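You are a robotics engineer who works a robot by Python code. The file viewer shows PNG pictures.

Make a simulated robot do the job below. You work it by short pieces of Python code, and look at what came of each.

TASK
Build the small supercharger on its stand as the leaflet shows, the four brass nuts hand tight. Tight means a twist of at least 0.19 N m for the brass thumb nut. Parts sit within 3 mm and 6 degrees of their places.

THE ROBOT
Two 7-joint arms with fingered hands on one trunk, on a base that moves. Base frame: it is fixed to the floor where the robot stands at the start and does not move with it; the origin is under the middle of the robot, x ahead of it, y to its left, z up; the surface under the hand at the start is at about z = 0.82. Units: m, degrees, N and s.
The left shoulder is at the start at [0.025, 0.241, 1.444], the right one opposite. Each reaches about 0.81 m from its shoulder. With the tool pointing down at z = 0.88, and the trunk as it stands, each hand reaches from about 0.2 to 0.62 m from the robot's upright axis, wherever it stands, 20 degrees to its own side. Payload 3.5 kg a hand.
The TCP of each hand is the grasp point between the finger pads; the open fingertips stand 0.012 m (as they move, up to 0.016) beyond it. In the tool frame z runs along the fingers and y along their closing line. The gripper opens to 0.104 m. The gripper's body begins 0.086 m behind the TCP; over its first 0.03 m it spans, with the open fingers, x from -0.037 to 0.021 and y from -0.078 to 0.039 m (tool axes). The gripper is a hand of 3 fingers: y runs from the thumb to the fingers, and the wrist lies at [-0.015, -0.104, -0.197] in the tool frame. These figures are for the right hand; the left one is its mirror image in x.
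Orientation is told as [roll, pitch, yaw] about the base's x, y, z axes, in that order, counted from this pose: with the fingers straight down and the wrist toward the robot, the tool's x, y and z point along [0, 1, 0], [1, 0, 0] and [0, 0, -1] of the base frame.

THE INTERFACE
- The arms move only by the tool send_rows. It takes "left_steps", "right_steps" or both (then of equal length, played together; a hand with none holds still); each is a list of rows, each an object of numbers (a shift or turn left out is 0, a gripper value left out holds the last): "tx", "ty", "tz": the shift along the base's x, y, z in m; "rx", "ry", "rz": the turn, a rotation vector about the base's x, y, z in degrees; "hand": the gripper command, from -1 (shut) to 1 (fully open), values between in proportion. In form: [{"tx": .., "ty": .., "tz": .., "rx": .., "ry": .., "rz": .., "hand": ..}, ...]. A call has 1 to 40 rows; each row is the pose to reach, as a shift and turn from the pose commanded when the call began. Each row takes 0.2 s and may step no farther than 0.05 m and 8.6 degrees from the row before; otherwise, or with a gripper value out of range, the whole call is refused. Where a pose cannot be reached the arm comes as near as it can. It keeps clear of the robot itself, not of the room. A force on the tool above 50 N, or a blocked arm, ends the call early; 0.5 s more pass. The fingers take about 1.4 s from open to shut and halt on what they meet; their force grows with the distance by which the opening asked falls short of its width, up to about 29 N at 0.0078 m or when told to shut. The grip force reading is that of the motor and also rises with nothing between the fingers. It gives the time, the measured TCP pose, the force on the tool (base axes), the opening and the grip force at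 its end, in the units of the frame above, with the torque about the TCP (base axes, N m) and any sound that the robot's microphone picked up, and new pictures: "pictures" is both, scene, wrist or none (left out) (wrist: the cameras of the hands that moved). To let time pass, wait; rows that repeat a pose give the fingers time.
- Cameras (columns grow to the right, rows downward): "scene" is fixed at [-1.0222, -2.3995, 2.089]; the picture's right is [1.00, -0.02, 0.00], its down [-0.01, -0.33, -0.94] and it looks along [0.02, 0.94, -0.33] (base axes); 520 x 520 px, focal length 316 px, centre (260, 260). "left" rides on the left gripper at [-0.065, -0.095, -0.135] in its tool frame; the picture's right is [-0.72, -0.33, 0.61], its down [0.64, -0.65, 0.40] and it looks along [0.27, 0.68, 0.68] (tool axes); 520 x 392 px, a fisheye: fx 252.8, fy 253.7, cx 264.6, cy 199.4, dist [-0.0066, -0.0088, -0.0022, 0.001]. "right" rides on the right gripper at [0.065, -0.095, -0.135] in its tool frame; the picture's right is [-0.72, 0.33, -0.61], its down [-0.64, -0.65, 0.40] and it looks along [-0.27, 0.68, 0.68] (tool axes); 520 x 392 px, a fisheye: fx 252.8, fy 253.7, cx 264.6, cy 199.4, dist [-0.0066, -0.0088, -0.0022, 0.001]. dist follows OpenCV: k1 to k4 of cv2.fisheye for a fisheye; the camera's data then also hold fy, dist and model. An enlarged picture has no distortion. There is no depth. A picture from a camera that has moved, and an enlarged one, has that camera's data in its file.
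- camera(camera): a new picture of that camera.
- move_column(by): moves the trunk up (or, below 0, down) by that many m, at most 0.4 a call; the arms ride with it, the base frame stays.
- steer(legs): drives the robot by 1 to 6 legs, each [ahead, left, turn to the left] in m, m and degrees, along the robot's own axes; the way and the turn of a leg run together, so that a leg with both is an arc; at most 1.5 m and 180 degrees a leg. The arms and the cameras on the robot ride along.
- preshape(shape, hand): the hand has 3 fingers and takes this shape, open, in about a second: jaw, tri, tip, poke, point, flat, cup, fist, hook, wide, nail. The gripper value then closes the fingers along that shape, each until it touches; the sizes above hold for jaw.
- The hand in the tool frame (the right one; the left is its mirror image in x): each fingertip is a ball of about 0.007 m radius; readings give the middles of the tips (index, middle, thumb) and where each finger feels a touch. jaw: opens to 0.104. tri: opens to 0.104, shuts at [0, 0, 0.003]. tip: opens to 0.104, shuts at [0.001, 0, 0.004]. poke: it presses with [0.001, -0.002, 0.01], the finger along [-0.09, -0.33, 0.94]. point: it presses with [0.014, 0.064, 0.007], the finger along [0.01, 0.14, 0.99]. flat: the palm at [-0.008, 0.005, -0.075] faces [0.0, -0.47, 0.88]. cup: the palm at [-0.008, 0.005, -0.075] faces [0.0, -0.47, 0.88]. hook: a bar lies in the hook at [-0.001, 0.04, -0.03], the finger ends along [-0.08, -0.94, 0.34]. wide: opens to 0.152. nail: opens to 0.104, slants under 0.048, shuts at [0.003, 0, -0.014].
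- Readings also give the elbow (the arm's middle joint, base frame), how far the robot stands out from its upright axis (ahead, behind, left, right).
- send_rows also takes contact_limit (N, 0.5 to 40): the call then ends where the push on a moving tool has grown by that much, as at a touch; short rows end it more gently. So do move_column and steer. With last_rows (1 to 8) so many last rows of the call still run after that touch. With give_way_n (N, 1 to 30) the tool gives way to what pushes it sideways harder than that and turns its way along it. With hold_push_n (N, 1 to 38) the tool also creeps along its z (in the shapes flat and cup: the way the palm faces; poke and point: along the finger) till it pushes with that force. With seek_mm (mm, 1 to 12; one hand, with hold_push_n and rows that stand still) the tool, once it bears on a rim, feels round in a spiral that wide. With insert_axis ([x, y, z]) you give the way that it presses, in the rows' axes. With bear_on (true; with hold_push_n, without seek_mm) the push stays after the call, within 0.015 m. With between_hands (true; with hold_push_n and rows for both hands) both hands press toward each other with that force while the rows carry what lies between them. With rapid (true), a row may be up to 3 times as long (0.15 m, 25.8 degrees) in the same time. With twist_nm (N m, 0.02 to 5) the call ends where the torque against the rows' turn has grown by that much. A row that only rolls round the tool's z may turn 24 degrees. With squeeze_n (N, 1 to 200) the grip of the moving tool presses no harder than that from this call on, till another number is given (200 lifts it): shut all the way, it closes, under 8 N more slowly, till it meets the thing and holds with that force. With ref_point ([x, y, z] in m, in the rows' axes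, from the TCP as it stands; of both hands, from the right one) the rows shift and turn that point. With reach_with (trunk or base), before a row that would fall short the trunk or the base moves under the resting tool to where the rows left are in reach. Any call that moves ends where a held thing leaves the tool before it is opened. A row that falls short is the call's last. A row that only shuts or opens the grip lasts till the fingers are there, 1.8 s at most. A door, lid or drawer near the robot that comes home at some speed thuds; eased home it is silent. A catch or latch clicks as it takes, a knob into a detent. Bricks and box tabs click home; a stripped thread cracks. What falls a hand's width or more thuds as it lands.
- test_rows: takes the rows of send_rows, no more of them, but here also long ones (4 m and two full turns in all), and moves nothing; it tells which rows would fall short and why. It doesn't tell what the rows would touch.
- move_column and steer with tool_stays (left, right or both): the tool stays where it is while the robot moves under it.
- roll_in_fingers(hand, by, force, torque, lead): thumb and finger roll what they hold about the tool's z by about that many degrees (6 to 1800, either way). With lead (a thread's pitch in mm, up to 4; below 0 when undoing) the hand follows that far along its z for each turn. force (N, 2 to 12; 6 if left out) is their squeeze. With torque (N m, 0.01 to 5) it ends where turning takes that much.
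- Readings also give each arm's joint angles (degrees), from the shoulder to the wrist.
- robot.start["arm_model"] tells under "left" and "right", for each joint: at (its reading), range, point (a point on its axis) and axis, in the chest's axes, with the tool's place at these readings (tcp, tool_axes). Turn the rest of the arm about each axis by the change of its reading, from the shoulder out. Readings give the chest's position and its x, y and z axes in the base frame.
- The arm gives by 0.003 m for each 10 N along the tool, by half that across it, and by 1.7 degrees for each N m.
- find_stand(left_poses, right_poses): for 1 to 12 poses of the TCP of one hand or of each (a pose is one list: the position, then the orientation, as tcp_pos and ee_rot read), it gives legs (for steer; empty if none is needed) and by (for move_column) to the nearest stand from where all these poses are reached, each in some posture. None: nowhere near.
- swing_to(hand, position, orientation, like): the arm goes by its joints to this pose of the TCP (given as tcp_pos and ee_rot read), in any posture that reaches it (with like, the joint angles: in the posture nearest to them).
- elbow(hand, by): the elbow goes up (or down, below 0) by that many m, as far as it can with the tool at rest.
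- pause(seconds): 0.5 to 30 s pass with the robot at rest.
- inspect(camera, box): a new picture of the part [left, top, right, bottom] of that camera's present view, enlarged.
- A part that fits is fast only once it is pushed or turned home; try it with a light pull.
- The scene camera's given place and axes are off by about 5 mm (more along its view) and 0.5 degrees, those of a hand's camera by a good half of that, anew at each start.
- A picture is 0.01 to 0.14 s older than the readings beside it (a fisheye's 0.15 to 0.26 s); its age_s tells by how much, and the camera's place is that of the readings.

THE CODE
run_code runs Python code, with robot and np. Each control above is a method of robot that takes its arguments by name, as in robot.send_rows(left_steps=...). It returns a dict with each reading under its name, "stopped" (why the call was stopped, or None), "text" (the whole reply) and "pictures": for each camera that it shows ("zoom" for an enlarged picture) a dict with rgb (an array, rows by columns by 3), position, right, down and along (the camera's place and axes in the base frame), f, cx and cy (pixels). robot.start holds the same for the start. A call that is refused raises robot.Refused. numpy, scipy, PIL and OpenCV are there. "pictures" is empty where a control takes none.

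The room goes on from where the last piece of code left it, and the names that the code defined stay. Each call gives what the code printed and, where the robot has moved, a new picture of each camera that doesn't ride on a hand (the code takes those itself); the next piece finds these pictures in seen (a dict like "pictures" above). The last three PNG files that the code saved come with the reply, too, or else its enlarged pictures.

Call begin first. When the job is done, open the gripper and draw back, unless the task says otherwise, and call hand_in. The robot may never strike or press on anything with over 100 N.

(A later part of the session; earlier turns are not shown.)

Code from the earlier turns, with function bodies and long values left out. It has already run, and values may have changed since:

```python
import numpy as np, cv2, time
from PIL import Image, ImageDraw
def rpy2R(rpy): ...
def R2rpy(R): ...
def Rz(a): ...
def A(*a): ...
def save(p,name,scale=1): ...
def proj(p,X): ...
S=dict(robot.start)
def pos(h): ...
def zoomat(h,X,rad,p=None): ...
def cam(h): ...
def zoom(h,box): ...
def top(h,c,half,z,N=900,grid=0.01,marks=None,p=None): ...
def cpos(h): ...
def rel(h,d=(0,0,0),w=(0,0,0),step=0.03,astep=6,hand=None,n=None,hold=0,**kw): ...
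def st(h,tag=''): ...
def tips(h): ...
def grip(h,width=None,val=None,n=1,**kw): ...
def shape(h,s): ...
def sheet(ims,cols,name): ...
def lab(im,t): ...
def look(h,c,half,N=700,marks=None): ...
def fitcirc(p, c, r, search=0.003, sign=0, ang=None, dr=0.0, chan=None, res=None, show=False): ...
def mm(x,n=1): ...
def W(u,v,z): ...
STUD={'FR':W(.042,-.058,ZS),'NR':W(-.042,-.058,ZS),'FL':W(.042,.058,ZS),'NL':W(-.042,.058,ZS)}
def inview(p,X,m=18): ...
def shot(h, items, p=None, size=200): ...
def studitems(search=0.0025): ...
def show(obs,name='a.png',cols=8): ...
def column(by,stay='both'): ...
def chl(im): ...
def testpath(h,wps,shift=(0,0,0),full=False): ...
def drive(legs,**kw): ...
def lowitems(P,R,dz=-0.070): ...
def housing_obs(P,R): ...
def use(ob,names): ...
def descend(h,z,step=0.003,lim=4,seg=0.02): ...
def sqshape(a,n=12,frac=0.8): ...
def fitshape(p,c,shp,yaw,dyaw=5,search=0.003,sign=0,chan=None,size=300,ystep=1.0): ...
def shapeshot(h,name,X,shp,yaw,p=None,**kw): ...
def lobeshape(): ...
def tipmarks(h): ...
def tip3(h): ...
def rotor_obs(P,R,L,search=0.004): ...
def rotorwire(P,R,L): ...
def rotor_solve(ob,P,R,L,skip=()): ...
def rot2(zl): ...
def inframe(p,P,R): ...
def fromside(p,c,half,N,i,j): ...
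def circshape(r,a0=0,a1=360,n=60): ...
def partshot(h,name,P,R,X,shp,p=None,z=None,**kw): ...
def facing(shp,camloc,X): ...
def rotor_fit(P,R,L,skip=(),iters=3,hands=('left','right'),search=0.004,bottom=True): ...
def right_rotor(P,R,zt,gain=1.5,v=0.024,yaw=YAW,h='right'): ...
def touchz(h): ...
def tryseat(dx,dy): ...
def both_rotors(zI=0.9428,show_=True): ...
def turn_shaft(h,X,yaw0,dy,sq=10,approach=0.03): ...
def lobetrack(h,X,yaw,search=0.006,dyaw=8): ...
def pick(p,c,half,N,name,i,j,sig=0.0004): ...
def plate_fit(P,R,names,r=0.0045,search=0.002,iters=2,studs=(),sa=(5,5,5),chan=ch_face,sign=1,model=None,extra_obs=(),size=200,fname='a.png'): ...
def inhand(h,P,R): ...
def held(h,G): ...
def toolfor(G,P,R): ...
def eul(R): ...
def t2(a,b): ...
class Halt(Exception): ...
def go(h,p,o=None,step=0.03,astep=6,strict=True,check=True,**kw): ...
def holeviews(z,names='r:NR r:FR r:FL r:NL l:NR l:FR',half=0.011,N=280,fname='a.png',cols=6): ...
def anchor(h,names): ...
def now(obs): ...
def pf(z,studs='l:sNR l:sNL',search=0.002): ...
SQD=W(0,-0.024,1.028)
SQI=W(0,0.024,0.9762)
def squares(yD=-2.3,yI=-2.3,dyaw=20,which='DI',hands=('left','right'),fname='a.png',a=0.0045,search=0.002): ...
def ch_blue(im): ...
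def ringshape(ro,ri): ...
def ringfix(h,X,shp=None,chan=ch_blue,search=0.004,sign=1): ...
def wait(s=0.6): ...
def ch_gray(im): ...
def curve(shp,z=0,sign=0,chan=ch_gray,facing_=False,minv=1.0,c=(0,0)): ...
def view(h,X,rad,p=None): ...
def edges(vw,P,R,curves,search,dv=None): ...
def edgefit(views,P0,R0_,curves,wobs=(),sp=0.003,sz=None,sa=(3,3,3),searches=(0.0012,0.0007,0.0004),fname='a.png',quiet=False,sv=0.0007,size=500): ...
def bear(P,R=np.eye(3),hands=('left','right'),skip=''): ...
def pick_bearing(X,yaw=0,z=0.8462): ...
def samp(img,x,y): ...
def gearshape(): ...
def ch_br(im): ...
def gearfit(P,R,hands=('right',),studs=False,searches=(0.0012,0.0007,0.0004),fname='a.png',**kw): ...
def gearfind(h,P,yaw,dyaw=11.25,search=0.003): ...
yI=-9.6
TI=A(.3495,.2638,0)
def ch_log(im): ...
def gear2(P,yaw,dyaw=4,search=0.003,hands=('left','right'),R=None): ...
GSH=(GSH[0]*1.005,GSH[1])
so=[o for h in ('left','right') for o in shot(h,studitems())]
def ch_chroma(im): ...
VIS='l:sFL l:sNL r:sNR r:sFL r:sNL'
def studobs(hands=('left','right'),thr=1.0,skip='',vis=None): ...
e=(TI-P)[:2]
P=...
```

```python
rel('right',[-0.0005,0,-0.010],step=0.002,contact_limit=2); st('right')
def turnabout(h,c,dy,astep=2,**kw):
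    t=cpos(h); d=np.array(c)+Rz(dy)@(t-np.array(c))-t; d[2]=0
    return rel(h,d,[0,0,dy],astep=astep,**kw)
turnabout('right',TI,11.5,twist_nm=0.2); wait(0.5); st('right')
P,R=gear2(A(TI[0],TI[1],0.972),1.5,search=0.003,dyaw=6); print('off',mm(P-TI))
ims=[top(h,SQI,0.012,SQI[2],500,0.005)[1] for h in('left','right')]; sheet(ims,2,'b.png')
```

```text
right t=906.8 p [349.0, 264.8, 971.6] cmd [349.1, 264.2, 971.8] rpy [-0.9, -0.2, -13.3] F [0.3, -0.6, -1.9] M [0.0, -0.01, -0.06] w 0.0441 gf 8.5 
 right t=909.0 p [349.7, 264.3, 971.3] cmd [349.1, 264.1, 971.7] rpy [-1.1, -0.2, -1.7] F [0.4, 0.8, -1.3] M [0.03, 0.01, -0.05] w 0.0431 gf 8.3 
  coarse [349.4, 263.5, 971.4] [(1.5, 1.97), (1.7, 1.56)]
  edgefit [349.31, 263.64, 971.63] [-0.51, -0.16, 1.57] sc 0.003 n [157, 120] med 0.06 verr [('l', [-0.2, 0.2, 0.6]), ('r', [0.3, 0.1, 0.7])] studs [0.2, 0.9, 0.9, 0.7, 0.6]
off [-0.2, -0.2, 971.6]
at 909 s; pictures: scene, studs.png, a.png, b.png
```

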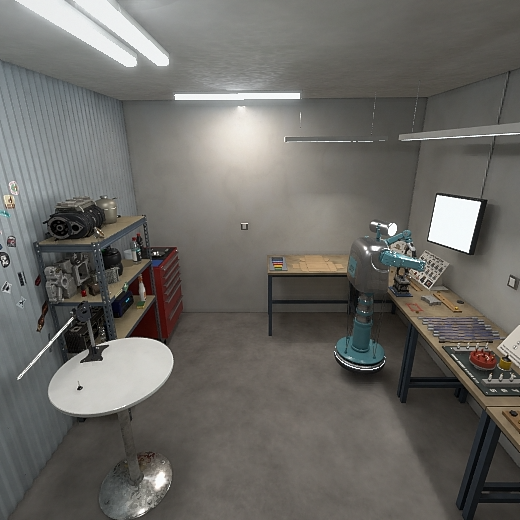

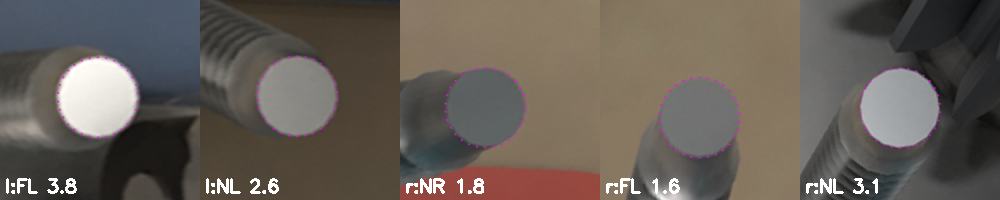

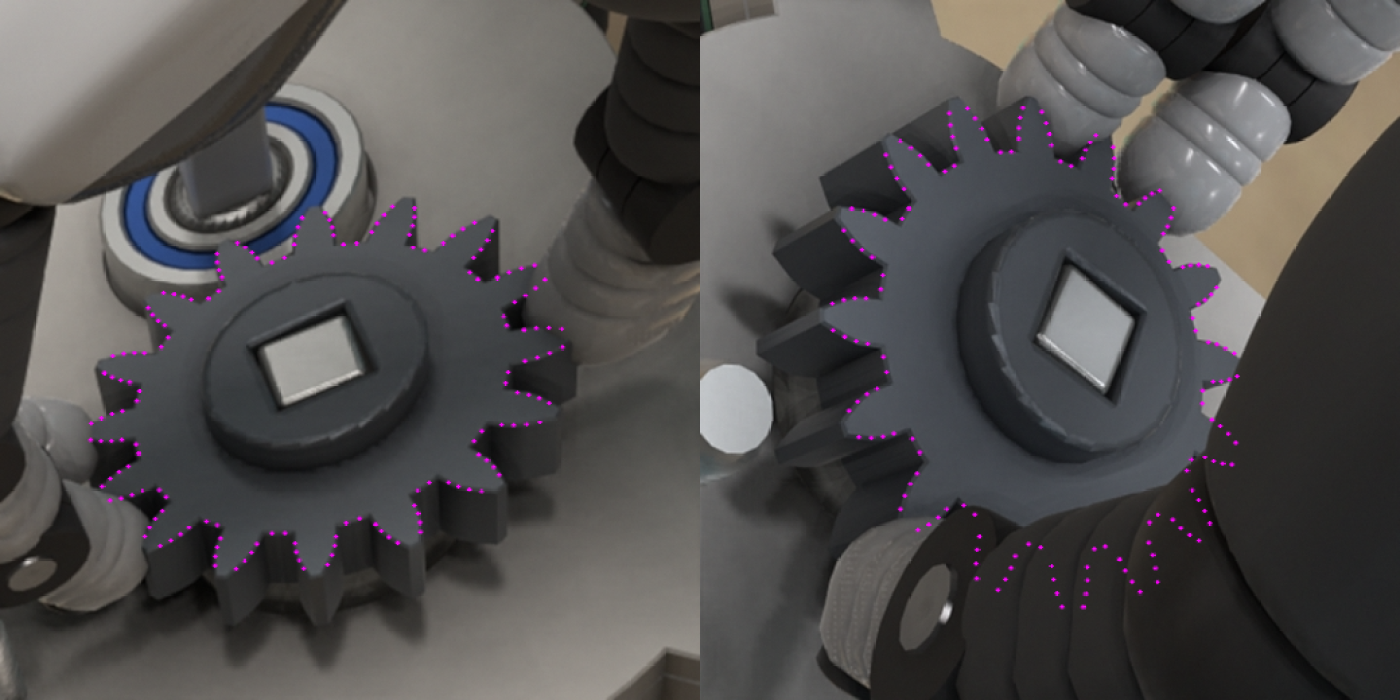

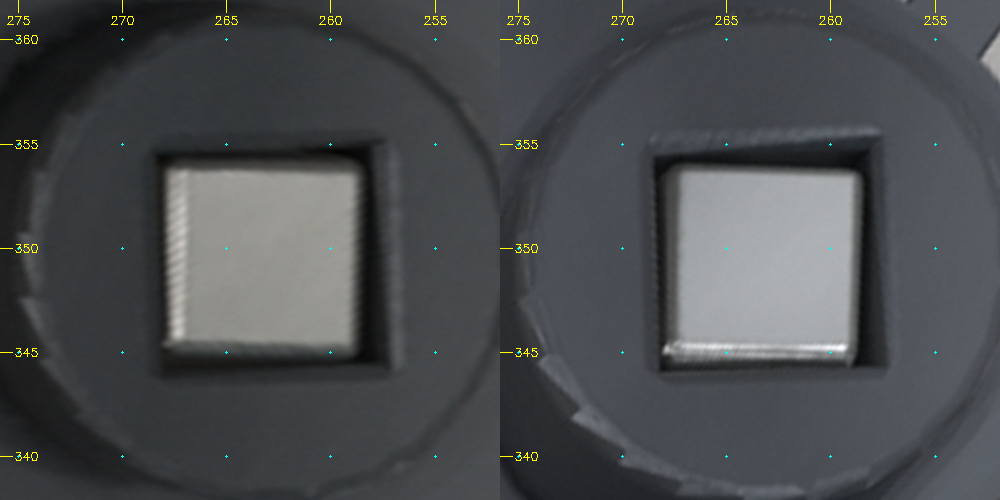

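```python
turnabout('right',TI,-3.9,twist_nm=0.2); 
rel('right',[0,0,-0.006],step=0.001,contact_limit=2.5); st('right')
grip('right',0.058,n=3); st('right')
rel('right',[0,0,0.10],step=0.012,contact_limit=3); st('right')
go('right',W(0.03,0,1.085),[0,10,5]); wait(0.5)
VIS='l:sFL l:sNL l:sFR l:sNR r:sNR r:sFL r:sNL r:sFR'
P,R=gear2(A(TI[0],TI[1],0.9675),-2.3,search=0.003,dyaw=6); print('off',mm(P-TI)); Image.open('a.png').save('c.png')
SQ=squares(fname='b.png')
```

```text
right t=911.8 p [348.8, 265.2, 968.0] cmd [348.8, 265.2, 968.0] rpy [-1.0, 0.0, -5.5] F [1.1, 0.1, -0.3] M [0.03, -0.04, 0.04] w 0.0373 gf 5.2 STOP:stopped in row 6 (right hand): the force on the tool changed by as much as was asked; the commanded pose now lies on the row's line, as far along as the tool got
 right t=913.3 p [347.8, 265.7, 967.7] cmd [348.8, 265.2, 968.0] rpy [-1.0, 0.1, -5.5] F [0.4, -0.6, -0.6] M [0.0, -0.02, 0.01] w 0.0567 gf 0.0 
 right t=917.8 p [349.8, 263.4, 1066.7] cmd [349.3, 264.3, 1067.4] rpy [-1.0, 0.0, -5.5] F [0.0, 0.6, 0.3] M [0.05, 0.01, -0.02] w 0.0567 gf 0.0 
  coarse [349.2, 263.9, 967.1] [(-1.5, 2.06), (-1.7, 2.22)]
  edgefit [349.27, 264.03, 967.19] [-0.33, 0.13, -1.63] sc 0.001 n [160, 160] med 0.04 verr [('l', [-0.6, -0.4, -0.2]), ('r', [0.4, 0.2, 0.3])] studs [0.5, 0.6, 0.3, 0.7, 0.9, 0.5, 0.4]
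off [-0.2, 0.2, 967.2]
D [348.7, 215.0, 1027.9] off [0.7, -0.9, -0.1] [(-1.1, 1.4), (19.7, 1.0)]
I [349.2, 264.0, 977.1] off [-0.7, 0.2, 0.9] [(-0.3, 2.6), (-1.1, 3.1)]
at 919 s; pictures: scene, a.png, c.png, b.png
```

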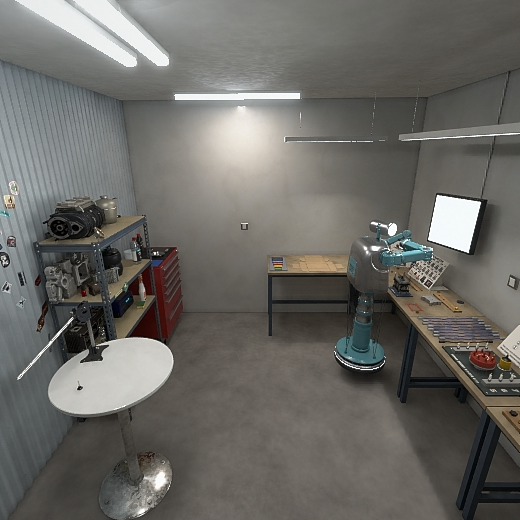

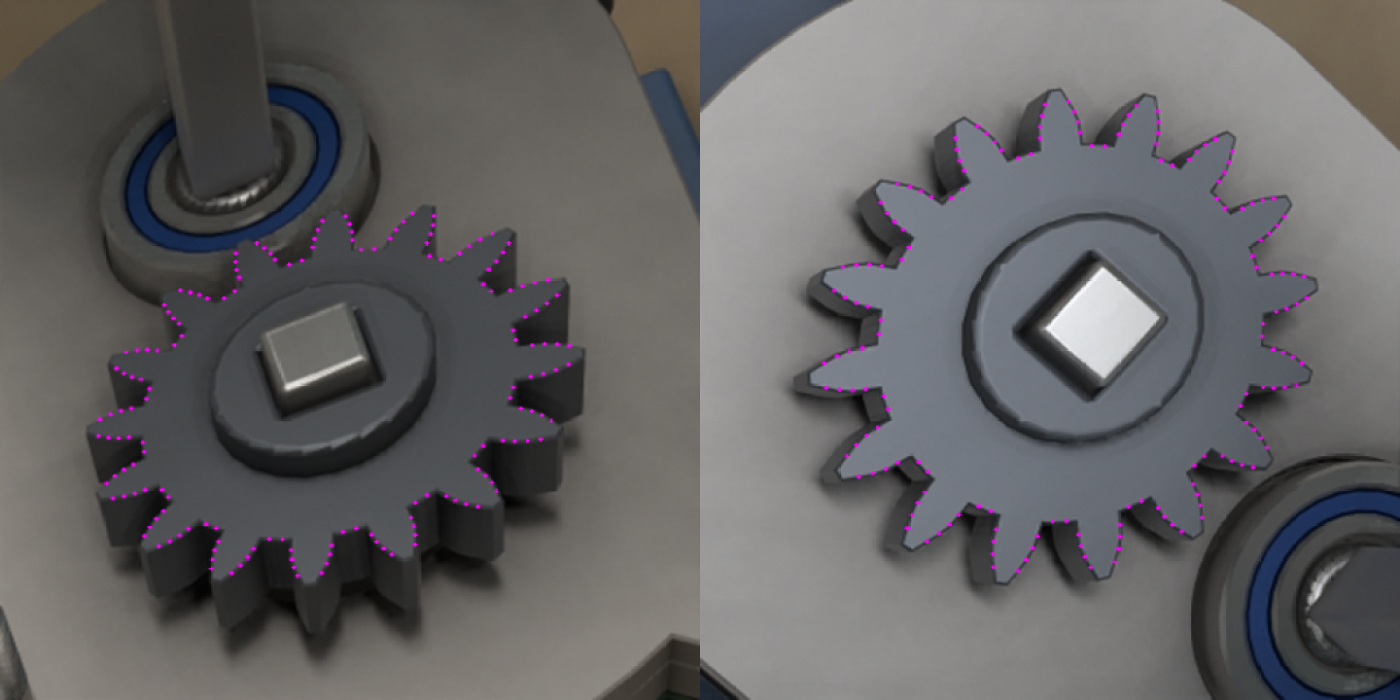

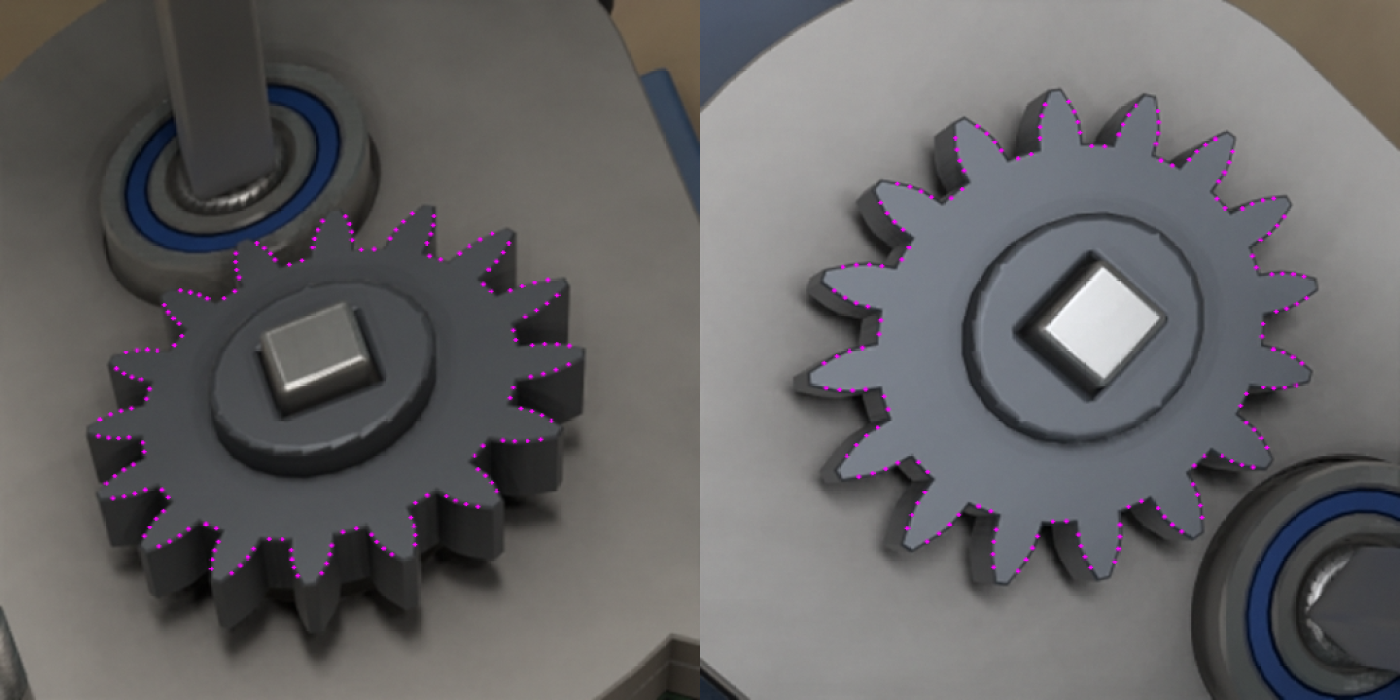

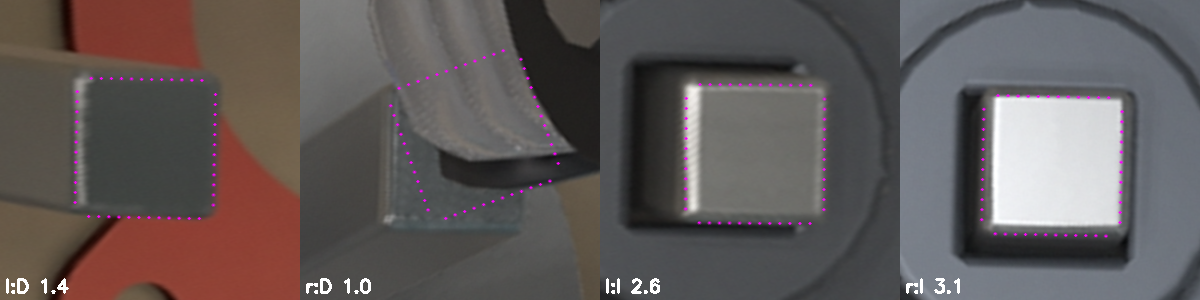

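```python
go('right',[0.52,0.08,1.06],[0,5,0]); go('right',[0.68,-0.03,0.96],[0,0,0]); wait(0.5)
p1,im=top('right',[0.76,0.0],0.09,0.832,800); save(im,'a.png')
for by in (0,-0.05,-0.1,-0.15,-0.2):
    print(by,testpath('right',[(A(0.76,0.0,0.88),[0,0,0]),(A(0.76,0.0,0.83),[0,0,0])],shift=(0,0,by)))
print(robot.find_stand(right_poses=[[0.76,0.0,0.83,0,0,0],[0.76,0,0.95,0,0,0]])['text'][:600])
print(S['right_elbow'],S['left_elbow'],S['chest position'],S['chest axes'])
```

```text
0 right hand would fall short: row 1, 2 (row 1: the arm is stretched; short by 0.054 m and 0.0 degrees; the last pose is in reach with the trunk moved by -0.2 m; with reach_with the robot looks for a place from which the rows are in reach)
-0.05 right hand would fall short: row 1, 2 (row 1: the arm is stretched; short by 0.036 m and 0.0 degrees; the last pose is in reach with the trunk moved by -0.2 m; with reach_with the robot looks for a place from which the rows are in reach)
-0.1 right hand would fall short: row 1, 2 (row 1: the arm is stretched; short by 0.029 m and 0.0 degrees; the last pose is in reach with the trunk moved by -0.1 m; with reach_with the robot looks for a place from which the rows are in reach)
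-0.15 right hand would fall short: row 1, 2 (row 1: the arm is stretched; short by 0.029 m and 0.0 degrees; the last pose is in reach with the trunk moved by -0.1 m; with reach_with the robot looks for a place from which the rows are in reach)
-0.2 right hand would fall short: row 1, 2 (row 1: the arm is stretched; short by 0.035 m and 0.0 degrees; the last pose is in reach with the trunk moved by -0.1 m; with reach_with the robot looks for a place from which the rows are in reach)
legs: [[0.075, 0.0, 0.0], [0.0, 0.0, 15.0]]
by: -0.1
[0.336, -0.18, 1.213] [0.2547, 0.606, 1.1599] [0.0322, 0.1657, 1.2609] [[0.9961, 0.0108, -0.0878], [-0.0108, 0.9999, 0.0], [0.0878, 0.001, 0.9961]]
at 924 s; pictures: scene, a.png
```

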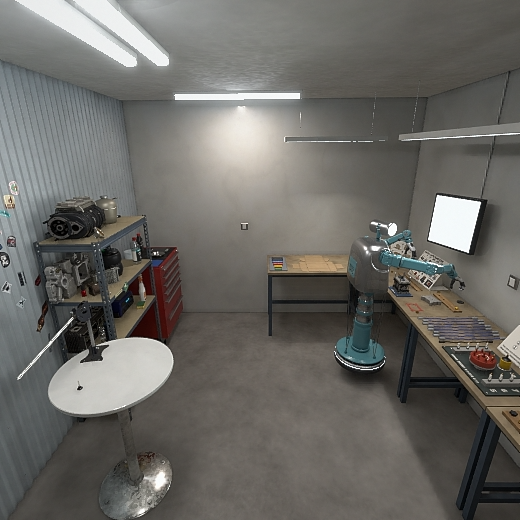

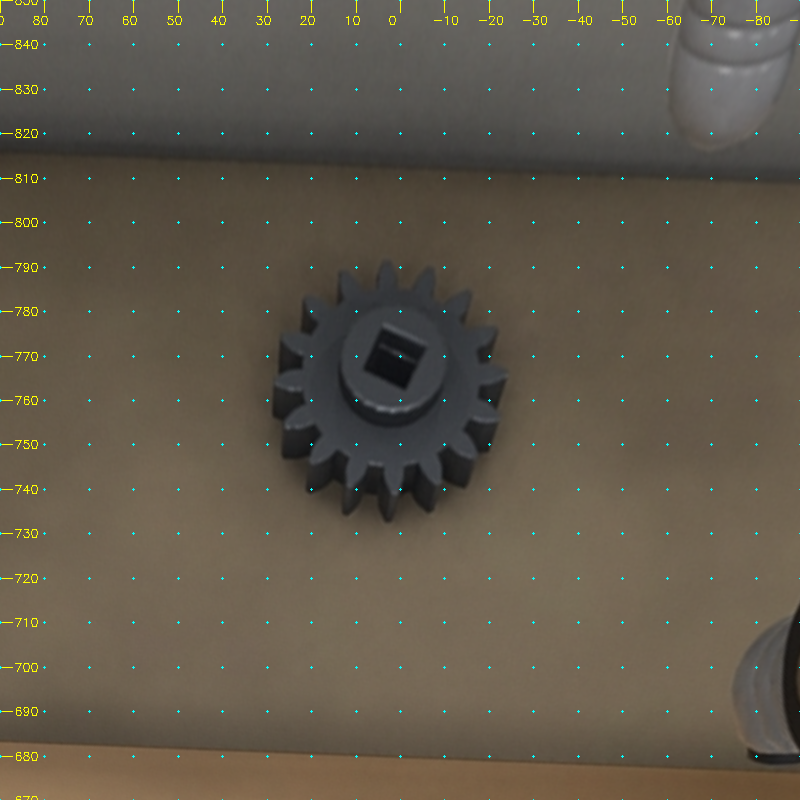

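```python
P,R=gearfind('right',A(.7645,.002,.8322),-20,dyaw=11); G2=P.copy()
shape('right','poke'); tips('right'); st('right')
for pit in (-15,-20,-25,-30):
    Rr=rpy2R([0,pit,0]); T=A(G2[0],G2[1],0.838)-Rr@A(0.001,-0.002,0.01)
    print(pit,testpath('right',[(T+A(0,0,0.03),Rr),(T,Rr),(T-A(0.052,0,0),Rr)]))
```

```text
gearfind [765.0, 2.4, 832.2] -26.2 2.02
   tips [[0.7, 7.3, 5.2], [-9.8, -3.0, -42.0], [9.4, 2.5, -39.2]]
 right t=925.5 p [679.6, -31.1, 960.8] cmd [680.0, -30.2, 960.2] rpy [-0.1, -0.1, -0.1] F [-0.3, 0.0, 0.6] M [-0.01, 0.0, -0.01] w 0.0 gf 0.1 
-15 right hand would fall short: row 1, 2, 3 (row 1: the arm is stretched; short by 0.026 m and 3.0 degrees; another posture of the arm reaches the last pose; with reach_with the robot looks for a place from which the rows are in reach)
-20 right hand would fall short: row 1, 2 (row 1: the arm is stretched; short by 0.014 m and 2.0 degrees; another posture of the arm reaches the last pose; with reach_with the robot looks for a place from which the rows are in reach)
-25 right hand would fall short: row 1, 2 (row 1: the arm is stretched; short by 0.005 m and 1.0 degrees; another posture of the arm reaches the last pose; with reach_with the robot looks for a place from which the rows are in reach)
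-30 right hand would fall short: row 2 (row 2: the arm is stretched; short by 0.03 m and 0.0 degrees; another posture of the arm reaches the last pose; with reach_with the robot looks for a place from which the rows are in reach)
at 925 s; pictures: scene, 2928_zoom.png
```

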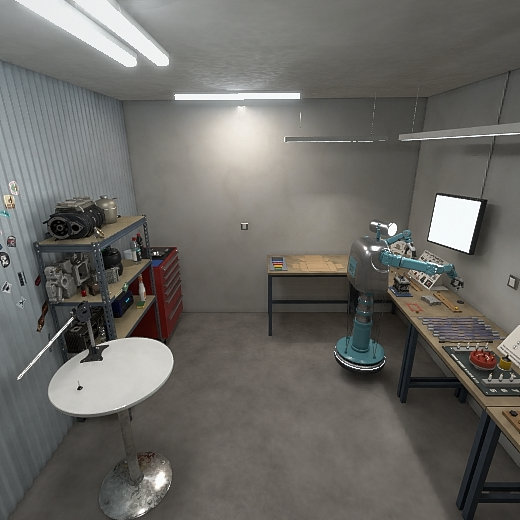

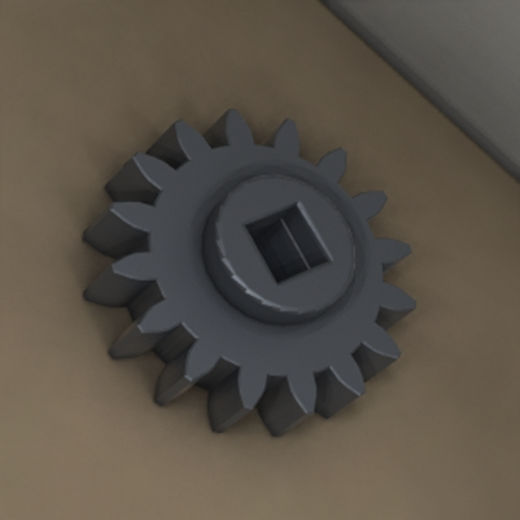

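```python
z=zoom('scene',[310,220,470,400]); im=z['rgb'].copy(); im=cv2.resize(im,None,fx=2,fy=2,interpolation=cv2.INTER_CUBIC)
for x in np.arange(-0.2,0.41,0.05):
    for zz in (0.82,1.0,1.2,0.4,0.1):
        u,v=proj(z,A(x,0.165,zz))*2; cv2.circle(im,(int(u),int(v)),3,(255,255,0) if abs(x)>1e-6 else (255,0,0),-1)
save(im,'a.png')
go('left',[0.42,0.44,1.10],[0,25,-85]); wait(0.5); save(cam('left'),'b.png',2)
```

```text
at 927 s; pictures: scene, a.png, b.png
```

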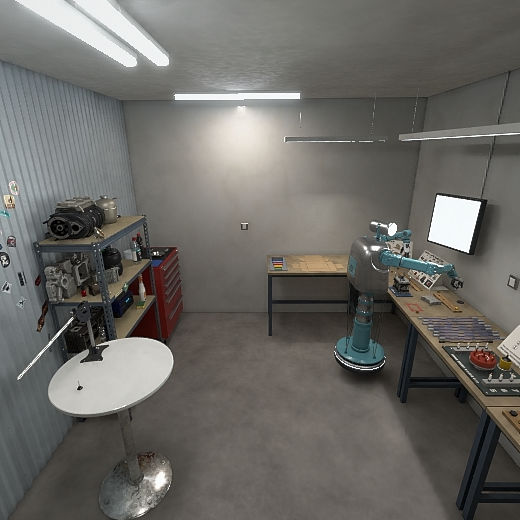

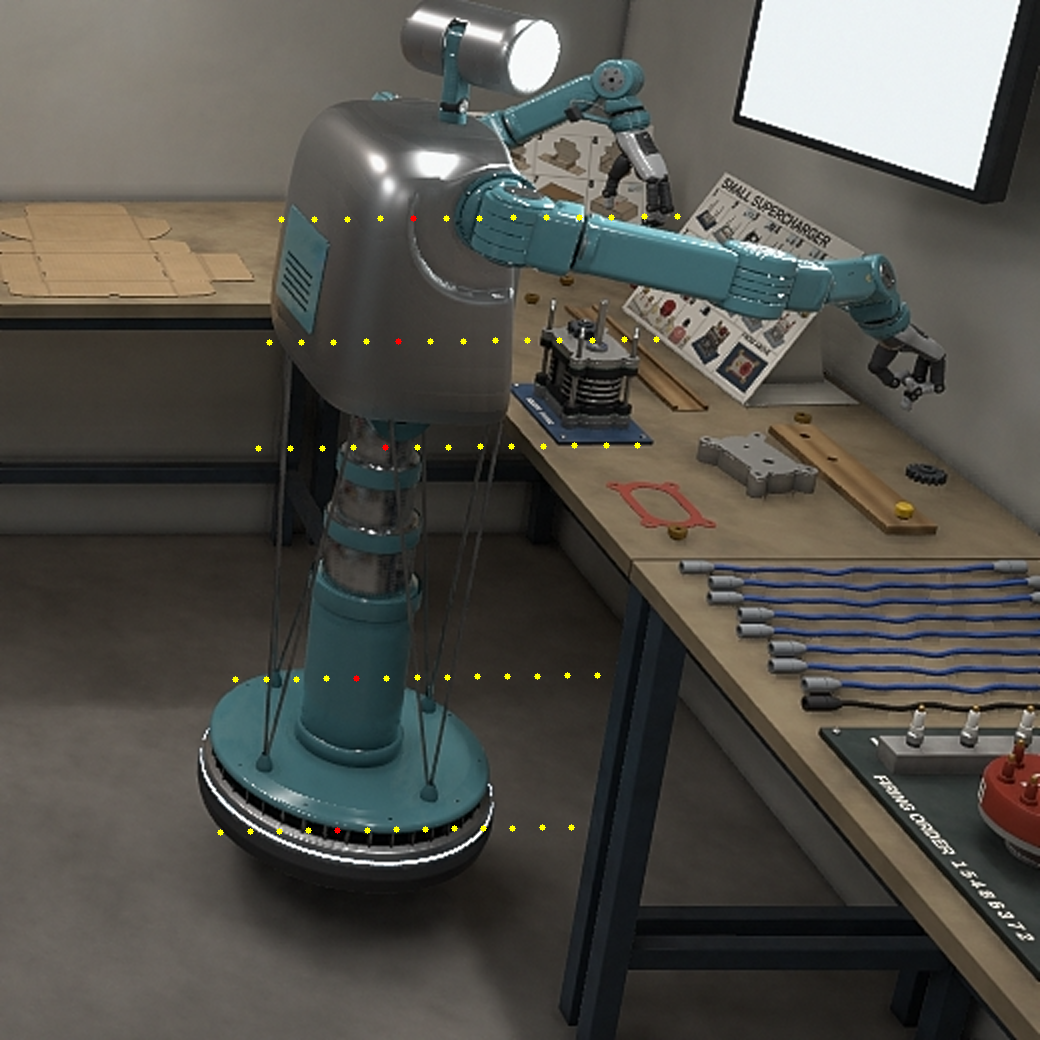

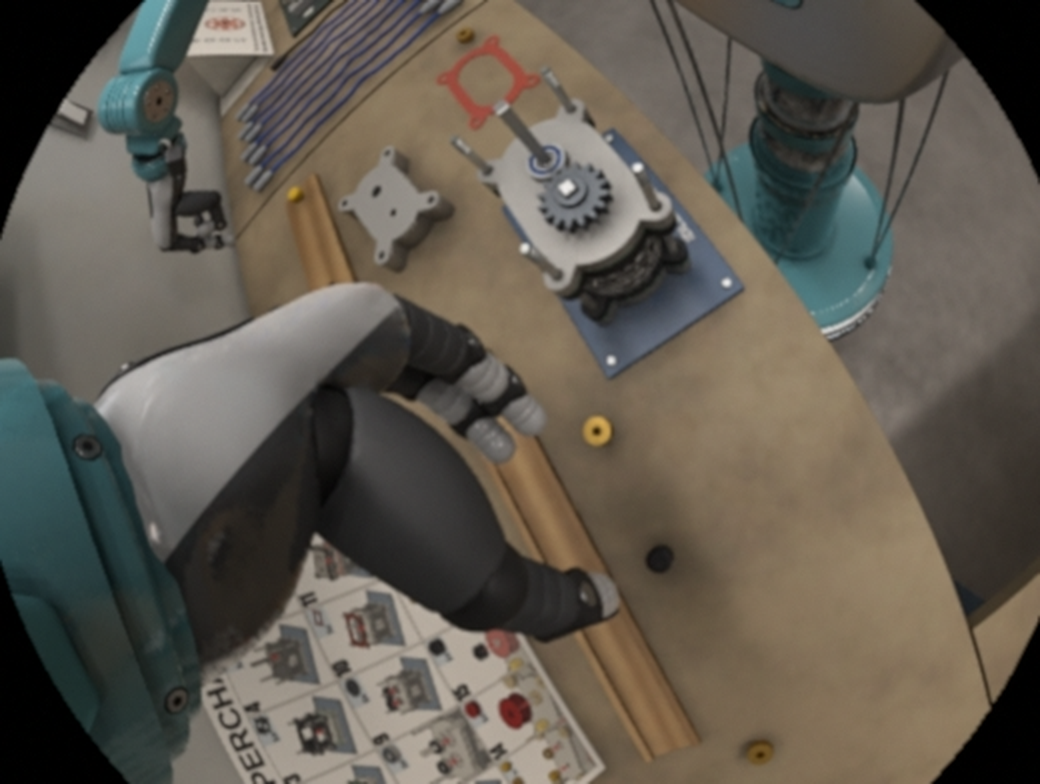

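```python
go('left',[0.44,0.42,1.10],[0,10,-65])
drive([[0.035,0,0]]); grip('right',val=-1,n=2,squeeze_n=8); tips('right'); st('right')
for pit in (-15,-20,-25):
    Rr=rpy2R([0,pit,0]); T=A(G2[0],G2[1],0.838)-Rr@A(0.001,-0.002,0.01)
    print(pit,testpath('right',[(T+A(0,0,0.03),Rr),(T,Rr),(T-A(0.052,0,0),Rr)]))
print(testpath('right',[(A(0.713,0.002,0.88),[0,0,-9]),(A(0.713,0.002,0.83),[0,0,-9])]))
X=cpos('right'); save(look('right',X-A(0,0,-0.01),0.05,600,tip3('right'))[1],'a.png')
```

```text
base [0.0367, 0.1652, 0.9] None
   tips [[1.6, -0.1, 3.7], [-9.9, -4.2, -46.7], [6.0, -3.2, -40.8]]
 right t=930.6 p [714.7, -29.9, 961.0] cmd [715.1, -29.5, 960.6] rpy [-0.1, 0.0, -0.1] F [0.3, 0.5, -0.9] M [0.02, 0.0, 0.01] w 0.0 gf 0.1 
-15 every row is in reach
-20 every row is in reach
-25 every row is in reach
every row is in reach
at 931 s; pictures: scene, a.png
```

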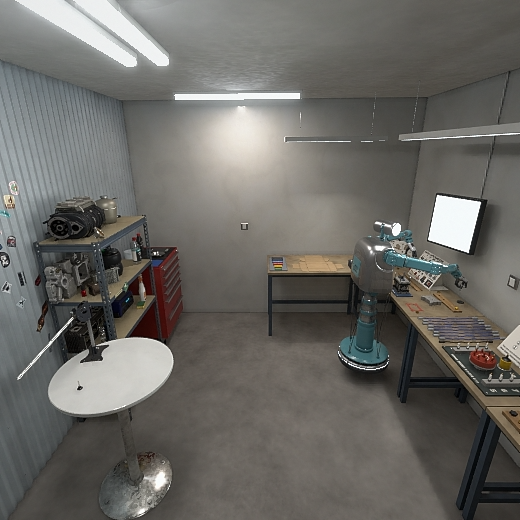

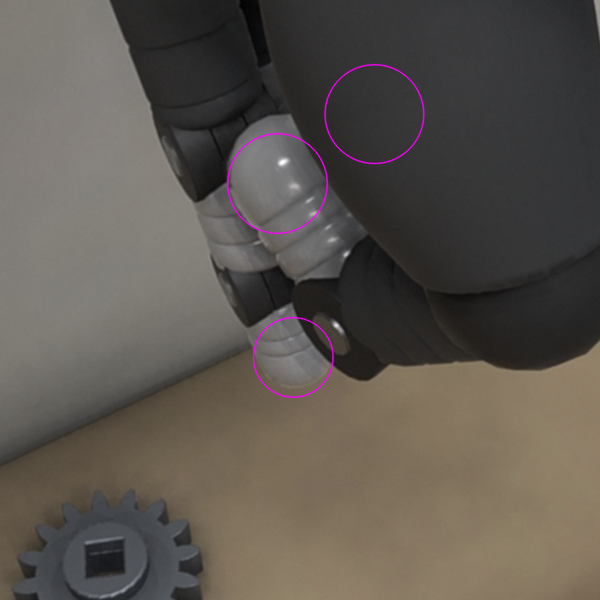

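```python
Rr=rpy2R([0,-18,0]); off=Rr@A(0.0016,-0.0001,0.0037)
go('right',A(G2[0]-0.02,G2[1],0.90)-off,Rr,step=0.015); go('right',A(G2[0],G2[1],0.862)-off,Rr,step=0.008,contact_limit=3); wait(0.5)
P,R=gearfind('right',G2,-26,dyaw=4)
go('right',A(P[0],P[1],0.850)-off,step=0.004,contact_limit=3)
rel('right',[0,0,-0.011],step=0.0015,contact_limit=2.5); st('right'); print(mm(cpos('right')+off),mm(touchz('right')))
a=look('right',G2,0.05,600)[1]
rel('right',[-0.051,0,0],step=0.003,hold_push_n=3); st('right'); print(mm(cpos('right')+off))
b=look('right',G2-A(0.05,0,0),0.05,600)[1]; sheet([a,b],2,'a.png')
rel('right',[0,0,0.04],step=0.008)
```

```text
gearfind [766.0, 2.4, 832.2] -26.1 1.89
 right t=938.8 p [765.2, 0.2, 847.1] cmd [765.2, 0.2, 847.1] rpy [-0.2, -18.0, 0.0] F [0.4, -0.5, 0.7] M [-0.04, -0.05, -0.01] w 0.0 gf 0.0 STOP:stopped in row 8 (right hand): the force on the tool changed by as much as was asked; the commanded pose now lies on the row's line, as far along as the tool got
[766.2, 1.8, 843.6] [[2.1, 2.9, 10.0]]
 right t=942.7 p [713.9, 1.1, 845.9] cmd [713.9, 1.1, 845.9] rpy [-0.1, -18.1, 0.0] F [1.3, 0.4, 3.7] M [0.0, -0.02, -0.01] w 0.0 gf 0.1 
[714.9, 2.7, 842.4]
at 944 s; pictures: scene, a.png
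```

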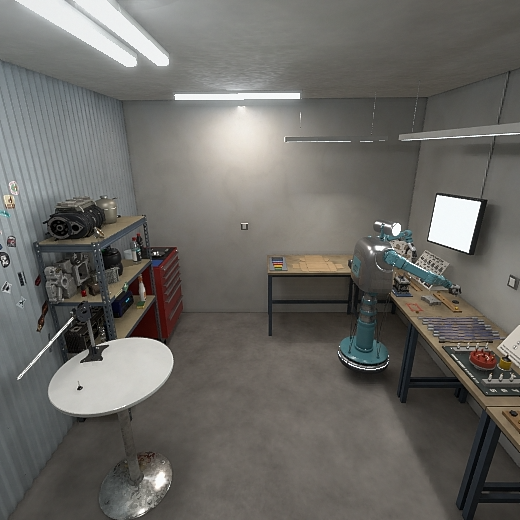

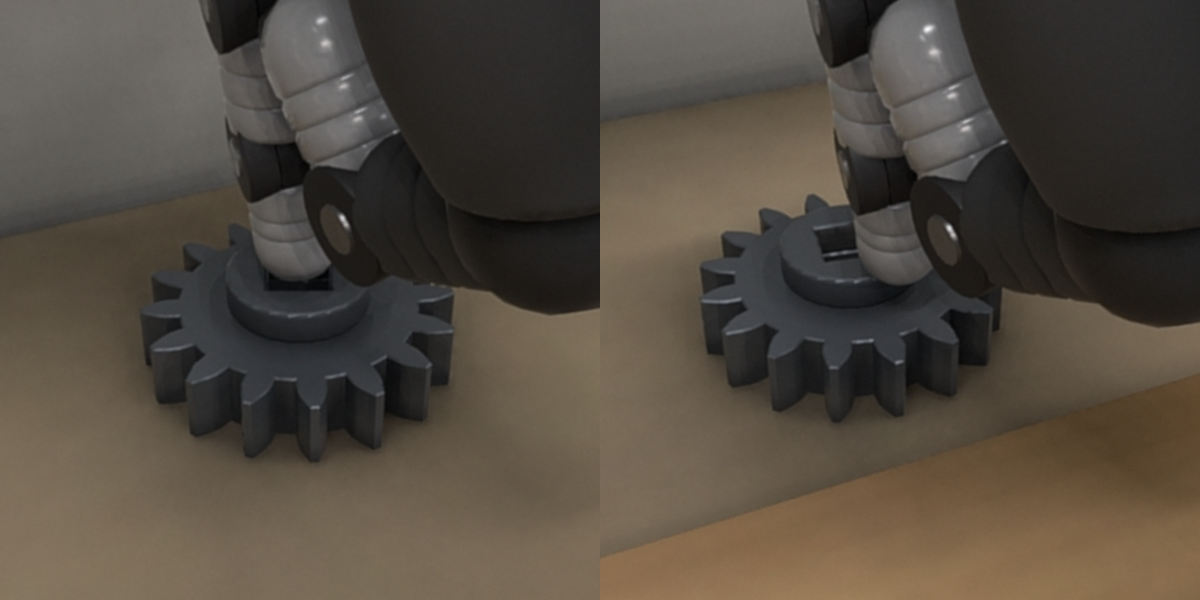

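```python
go('right',[0.70,0.005,0.92],[0,0,0],step=0.015); shape('right','tri'); grip('right',0.060,n=2,squeeze_n=8); tips('right')
go('right',[0.745,-0.02,0.90],[0,5,0],step=0.015); wait(0.5)
p1,im=top('right',[0.725,0.005],0.06,0.8325,800); save(im,'a.png')
```

```text
tips [[8.5, 37.0, 3.7], [-9.0, 37.0, 4.0], [-0.1, -37.4, 2.6]]
Traceback (most recent call last):
  File "code168", line 2, in <module>
    go('right',[0.745,-0.02,0.90],[0,5,0],step=0.015); wait(0.5)
    ~~^^^^^^^^^^^^^^^^^^^^^^^^^^^^^^^^^^^^^^^^^^^^^^^
Halt: go right would fall short: right hand would fall short: row 2 (row 2: the arm is stretched; short by 0.007 m and 1.0 degrees; the last pose is in reach with the trunk moved by -0.15 m; with reach_with the robot looks for a place from which the rows are in reach)
right fingertips at the last pose, as now bent (base frame): [[0.781, -0.012, 0.892], [0.781, -0.03, 0.892], [0.707, -0.021, 0.899]]
at 948 s; pictures: scene
```

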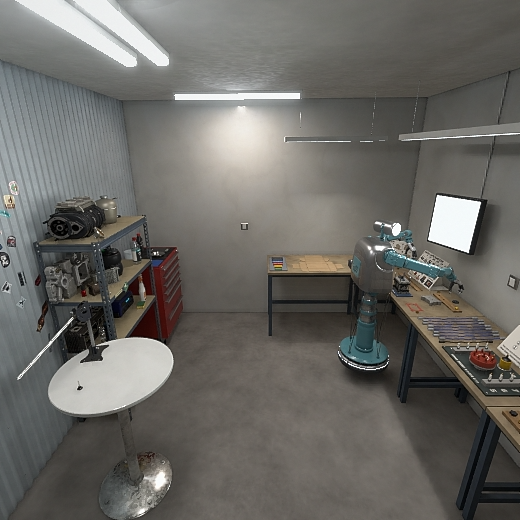

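```python
column(-0.05); go('right',[0.725,-0.02,0.90],[0,0,0],step=0.015); wait(0.5)
p1,im=top('right',[0.725,0.005],0.06,0.8325,800); save(im,'a.png')
```

```text
chest [0.0811, 0.1646, 1.2117]
at 951 s; pictures: scene, a.png
```

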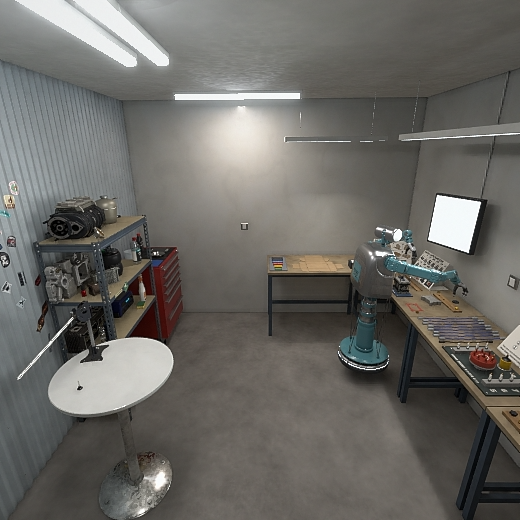

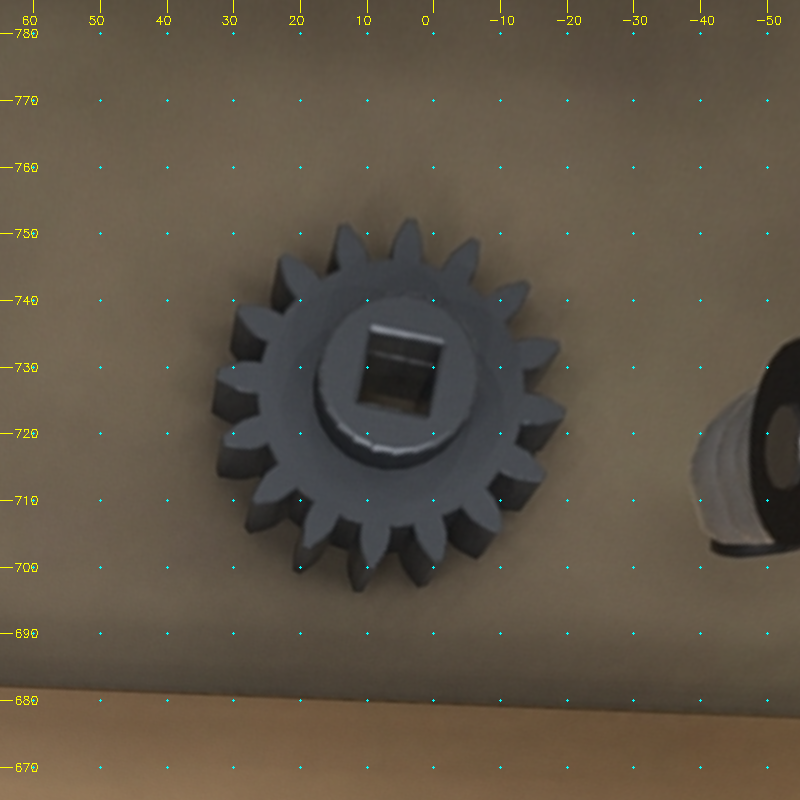

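```python
def gearfind(h,P,yaw,dyaw=11.25,search=0.003):
    o=shapeshot(h,'g',P,GSH,yaw,dyaw=dyaw,search=search,ystep=1.0,chan=ch_log); print('  gearfind',mm(o['Y']),round(float(o['yaw']),1),round(float(o['sc']),2)); return o['Y'],Rz(o['yaw'])
P,R=gearfind('right',A(.7262,.0062,.8322),-12.3,dyaw=4); gy=eul(R)[2]; hy=gy+16.875; GP=P.copy()
o=Rz(hy)@A(0.003,0,0)
go('right',[GP[0]+o[0],GP[1]+o[1],0.87],[0,0,hy],step=0.01); go('right',[GP[0]+o[0],GP[1]+o[1],0.851],step=0.005,contact_limit=3); wait(0.5)
P,R=gearfind('right',GP,gy,dyaw=2)
go('right',[P[0]+o[0],P[1]+o[1],0.838],step=0.003,contact_limit=2.5)
go('right',[P[0]+o[0],P[1]+o[1],0.8315],step=0.002,contact_limit=2.5,strict=False); wait(0.5); st('right'); print(mm(touchz('right')))
assert pos('right')[2]<0.8335
rel('right',-o*0.7,n=1)
grip('right',0.038,n=3,squeeze_n=8); st('right'); tips('right'); print(mm(touchz('right')))
a=look('right',GP,0.045,600,tip3('right'))[1]
rel('right',[0,0,0.016],step=0.004); wait(0.5); st('right'); tips('right'); print(mm(touchz('right')),S['right_mean force'])
b=look('right',GP+A(0,0,0.016),0.045,600,tip3('right'))[1]; sheet([a,b],2,'b.png')
P,R=gearfind('right',GP+A(0,0,0.0155),gy,dyaw=6); P,R=gearfit(P,R,searches=(0.0007,0.0005,0.0003)); G=inhand('right',P,R); print(mm(G[0]))
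```

```text
gearfind [726.2, 6.4, 832.2] -12.3 1.7
  gearfind [726.7, 6.5, 832.2] -11.9 1.34
 right t=957.0 p [729.8, 7.5, 832.0] cmd [729.7, 6.7, 831.5] rpy [-0.2, 0.1, 4.6] F [-0.1, 0.1, -0.2] M [-0.02, -0.01, 0.02] w 0.0606 gf 0.1 
[]
 right t=958.7 p [727.4, 7.7, 832.7] cmd [727.6, 6.6, 831.5] rpy [-0.2, 0.1, 4.6] F [0.2, 0.5, 0.7] M [-0.02, -0.01, -0.01] w 0.0439 gf 7.9 
   tips [[9.1, 29.8, 3.5], [-8.7, 31.1, 4.8], [1.5, -30.5, 3.8]]
[[5.0, 26.4, 3.8], [-8.9, 26.5, 3.8], [0.2, -25.3, 3.4]]
 right t=960.3 p [729.0, 6.4, 847.1] cmd [727.8, 6.6, 847.5] rpy [-0.2, 0.1, 4.6] F [-0.7, -0.6, -1.8] M [0.0, 0.02, 0.01] w 0.0434 gf 8.3 
   tips [[9.1, 29.8, 3.5], [-8.7, 31.1, 4.8], [1.5, -30.5, 3.8]]
[[6.2, 26.6, 3.7], [-7.8, 26.0, 4.3], [0.4, -25.5, 3.7]] [-0.01, -0.35, -1.65]
  gearfind [728.4, 6.2, 847.7] -14.9 1.44
  edgefit [727.88, 6.45, 848.34] [0.24, 0.12, -14.95] sc -0.000 n [124] med 0.06 verr [('r', [0.0, -0.0, -0.0])] studs []
[-0.1, 0.0, -0.9]
at 960 s; pictures: scene, b.png, a.png
```

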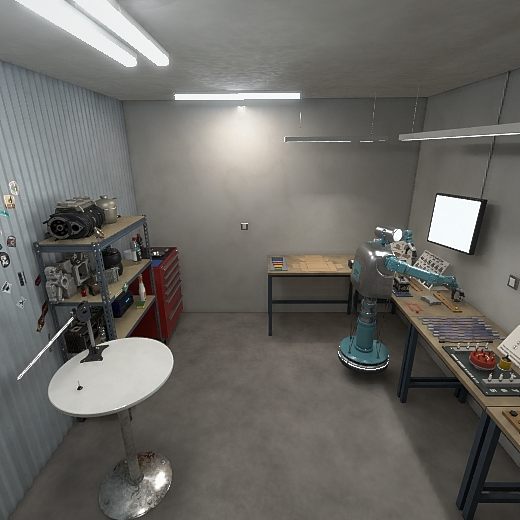

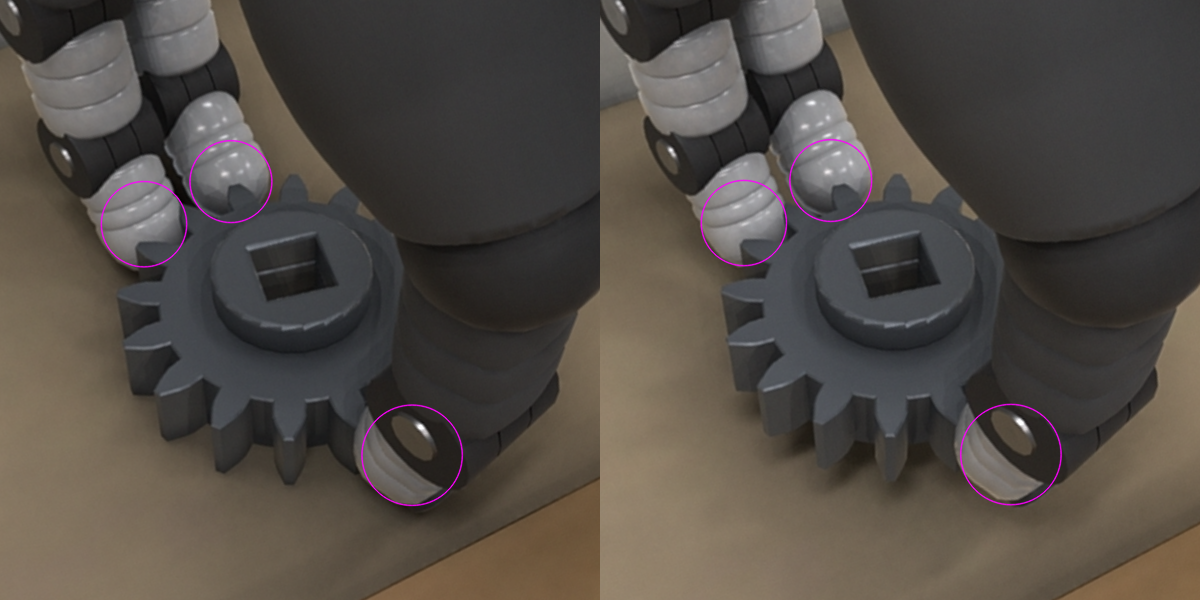

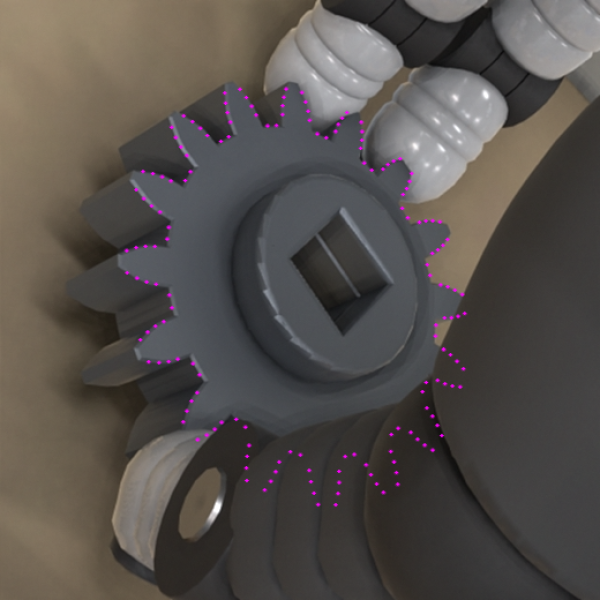

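```python
go('right',[0.66,0.0,0.93],step=0.02)
drive([[-0.035,0,0]]); column(0.08,stay=None); st('right'); st('left')
yD=-2.0; TD=A(.3479,.2156,0)
Tp,To=toolfor(G,A(TD[0],TD[1],1.06),Rz(yD)); print(mm(Tp),R2rpy(To))
go('right',[0.48,0.10,1.07],To,step=0.03); go('right',Tp,To,step=0.025)
go('left',[0.47,0.40,1.10],[0,10,-70])
go('right',Tp-A(0,0,0.015),step=0.005,contact_limit=3); wait(0.5); st('right')
P,R=held('right',G); P,R=gear2(P,yD); print('off',mm(P-TD))
sheet([look('left',SQD+A(0,0,0.0),0.05,600)[1],look('right',SQD+A(0,0,0.0),0.05,600)[1]],2,'b.png')
```

```text
base [0.0043, 0.1684, 0.6] None
   > right_touch: [[0.0057, 0.0259, 0.0043], [-0.0084, 0.026, 0.0033], [-0.0016, -0.0245, 0.0035]]
   > right_touch: [[0.0055, 0.0258, 0.0044], [-0.0072, 0.0255, 0.0041], [-0.0004, -0.0267, 0.0029]]
chest [0.027, 0.1641, 1.2918]
 right t=964.7 p [624.8, 0.2, 1009.3] cmd [624.8, 0.2, 1009.3] rpy [0.0, 0.3, 4.5] F [0.0, -0.1, -1.4] M [0.0, 0.02, 0.0] w 0.0432 gf 7.8 
 left t=964.7 p [440.8, 419.7, 1180.8] cmd [440.8, 419.7, 1180.8] rpy [0.0, 10.2, -65.1] F [0.3, 0.4, -1.2] M [-0.01, -0.01, -0.01] w 0.0611 gf 0.0 
[347.8, 215.7, 1059.1] [-0.40283972  0.03146231 17.5259915 ]
 right t=971.3 p [348.5, 215.2, 1044.0] cmd [348.0, 215.6, 1044.1] rpy [-0.5, -0.1, 17.7] F [-0.3, -0.6, -1.0] M [0.01, -0.01, 0.0] w 0.0437 gf 7.9 
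  coarse [349.0, 214.2, 1044.7] [(-1.0, 1.68), (-1.2, 1.62)]
  edgefit [349.24, 214.18, 1044.44] [-0.41, 0.56, -1.27] sc 0.006 n [149, 128] med 0.05 verr [('l', [-0.7, -0.1, 0.1]), ('r', [-0.3, -0.4, 0.7])] studs [5.3, 0.7, 1.0, 0.5, 0.3, 0.2, 0.3]
off [1.3, -1.4, 1044.4]
at 971 s; pictures: scene, studs.png, a.png, b.png
```

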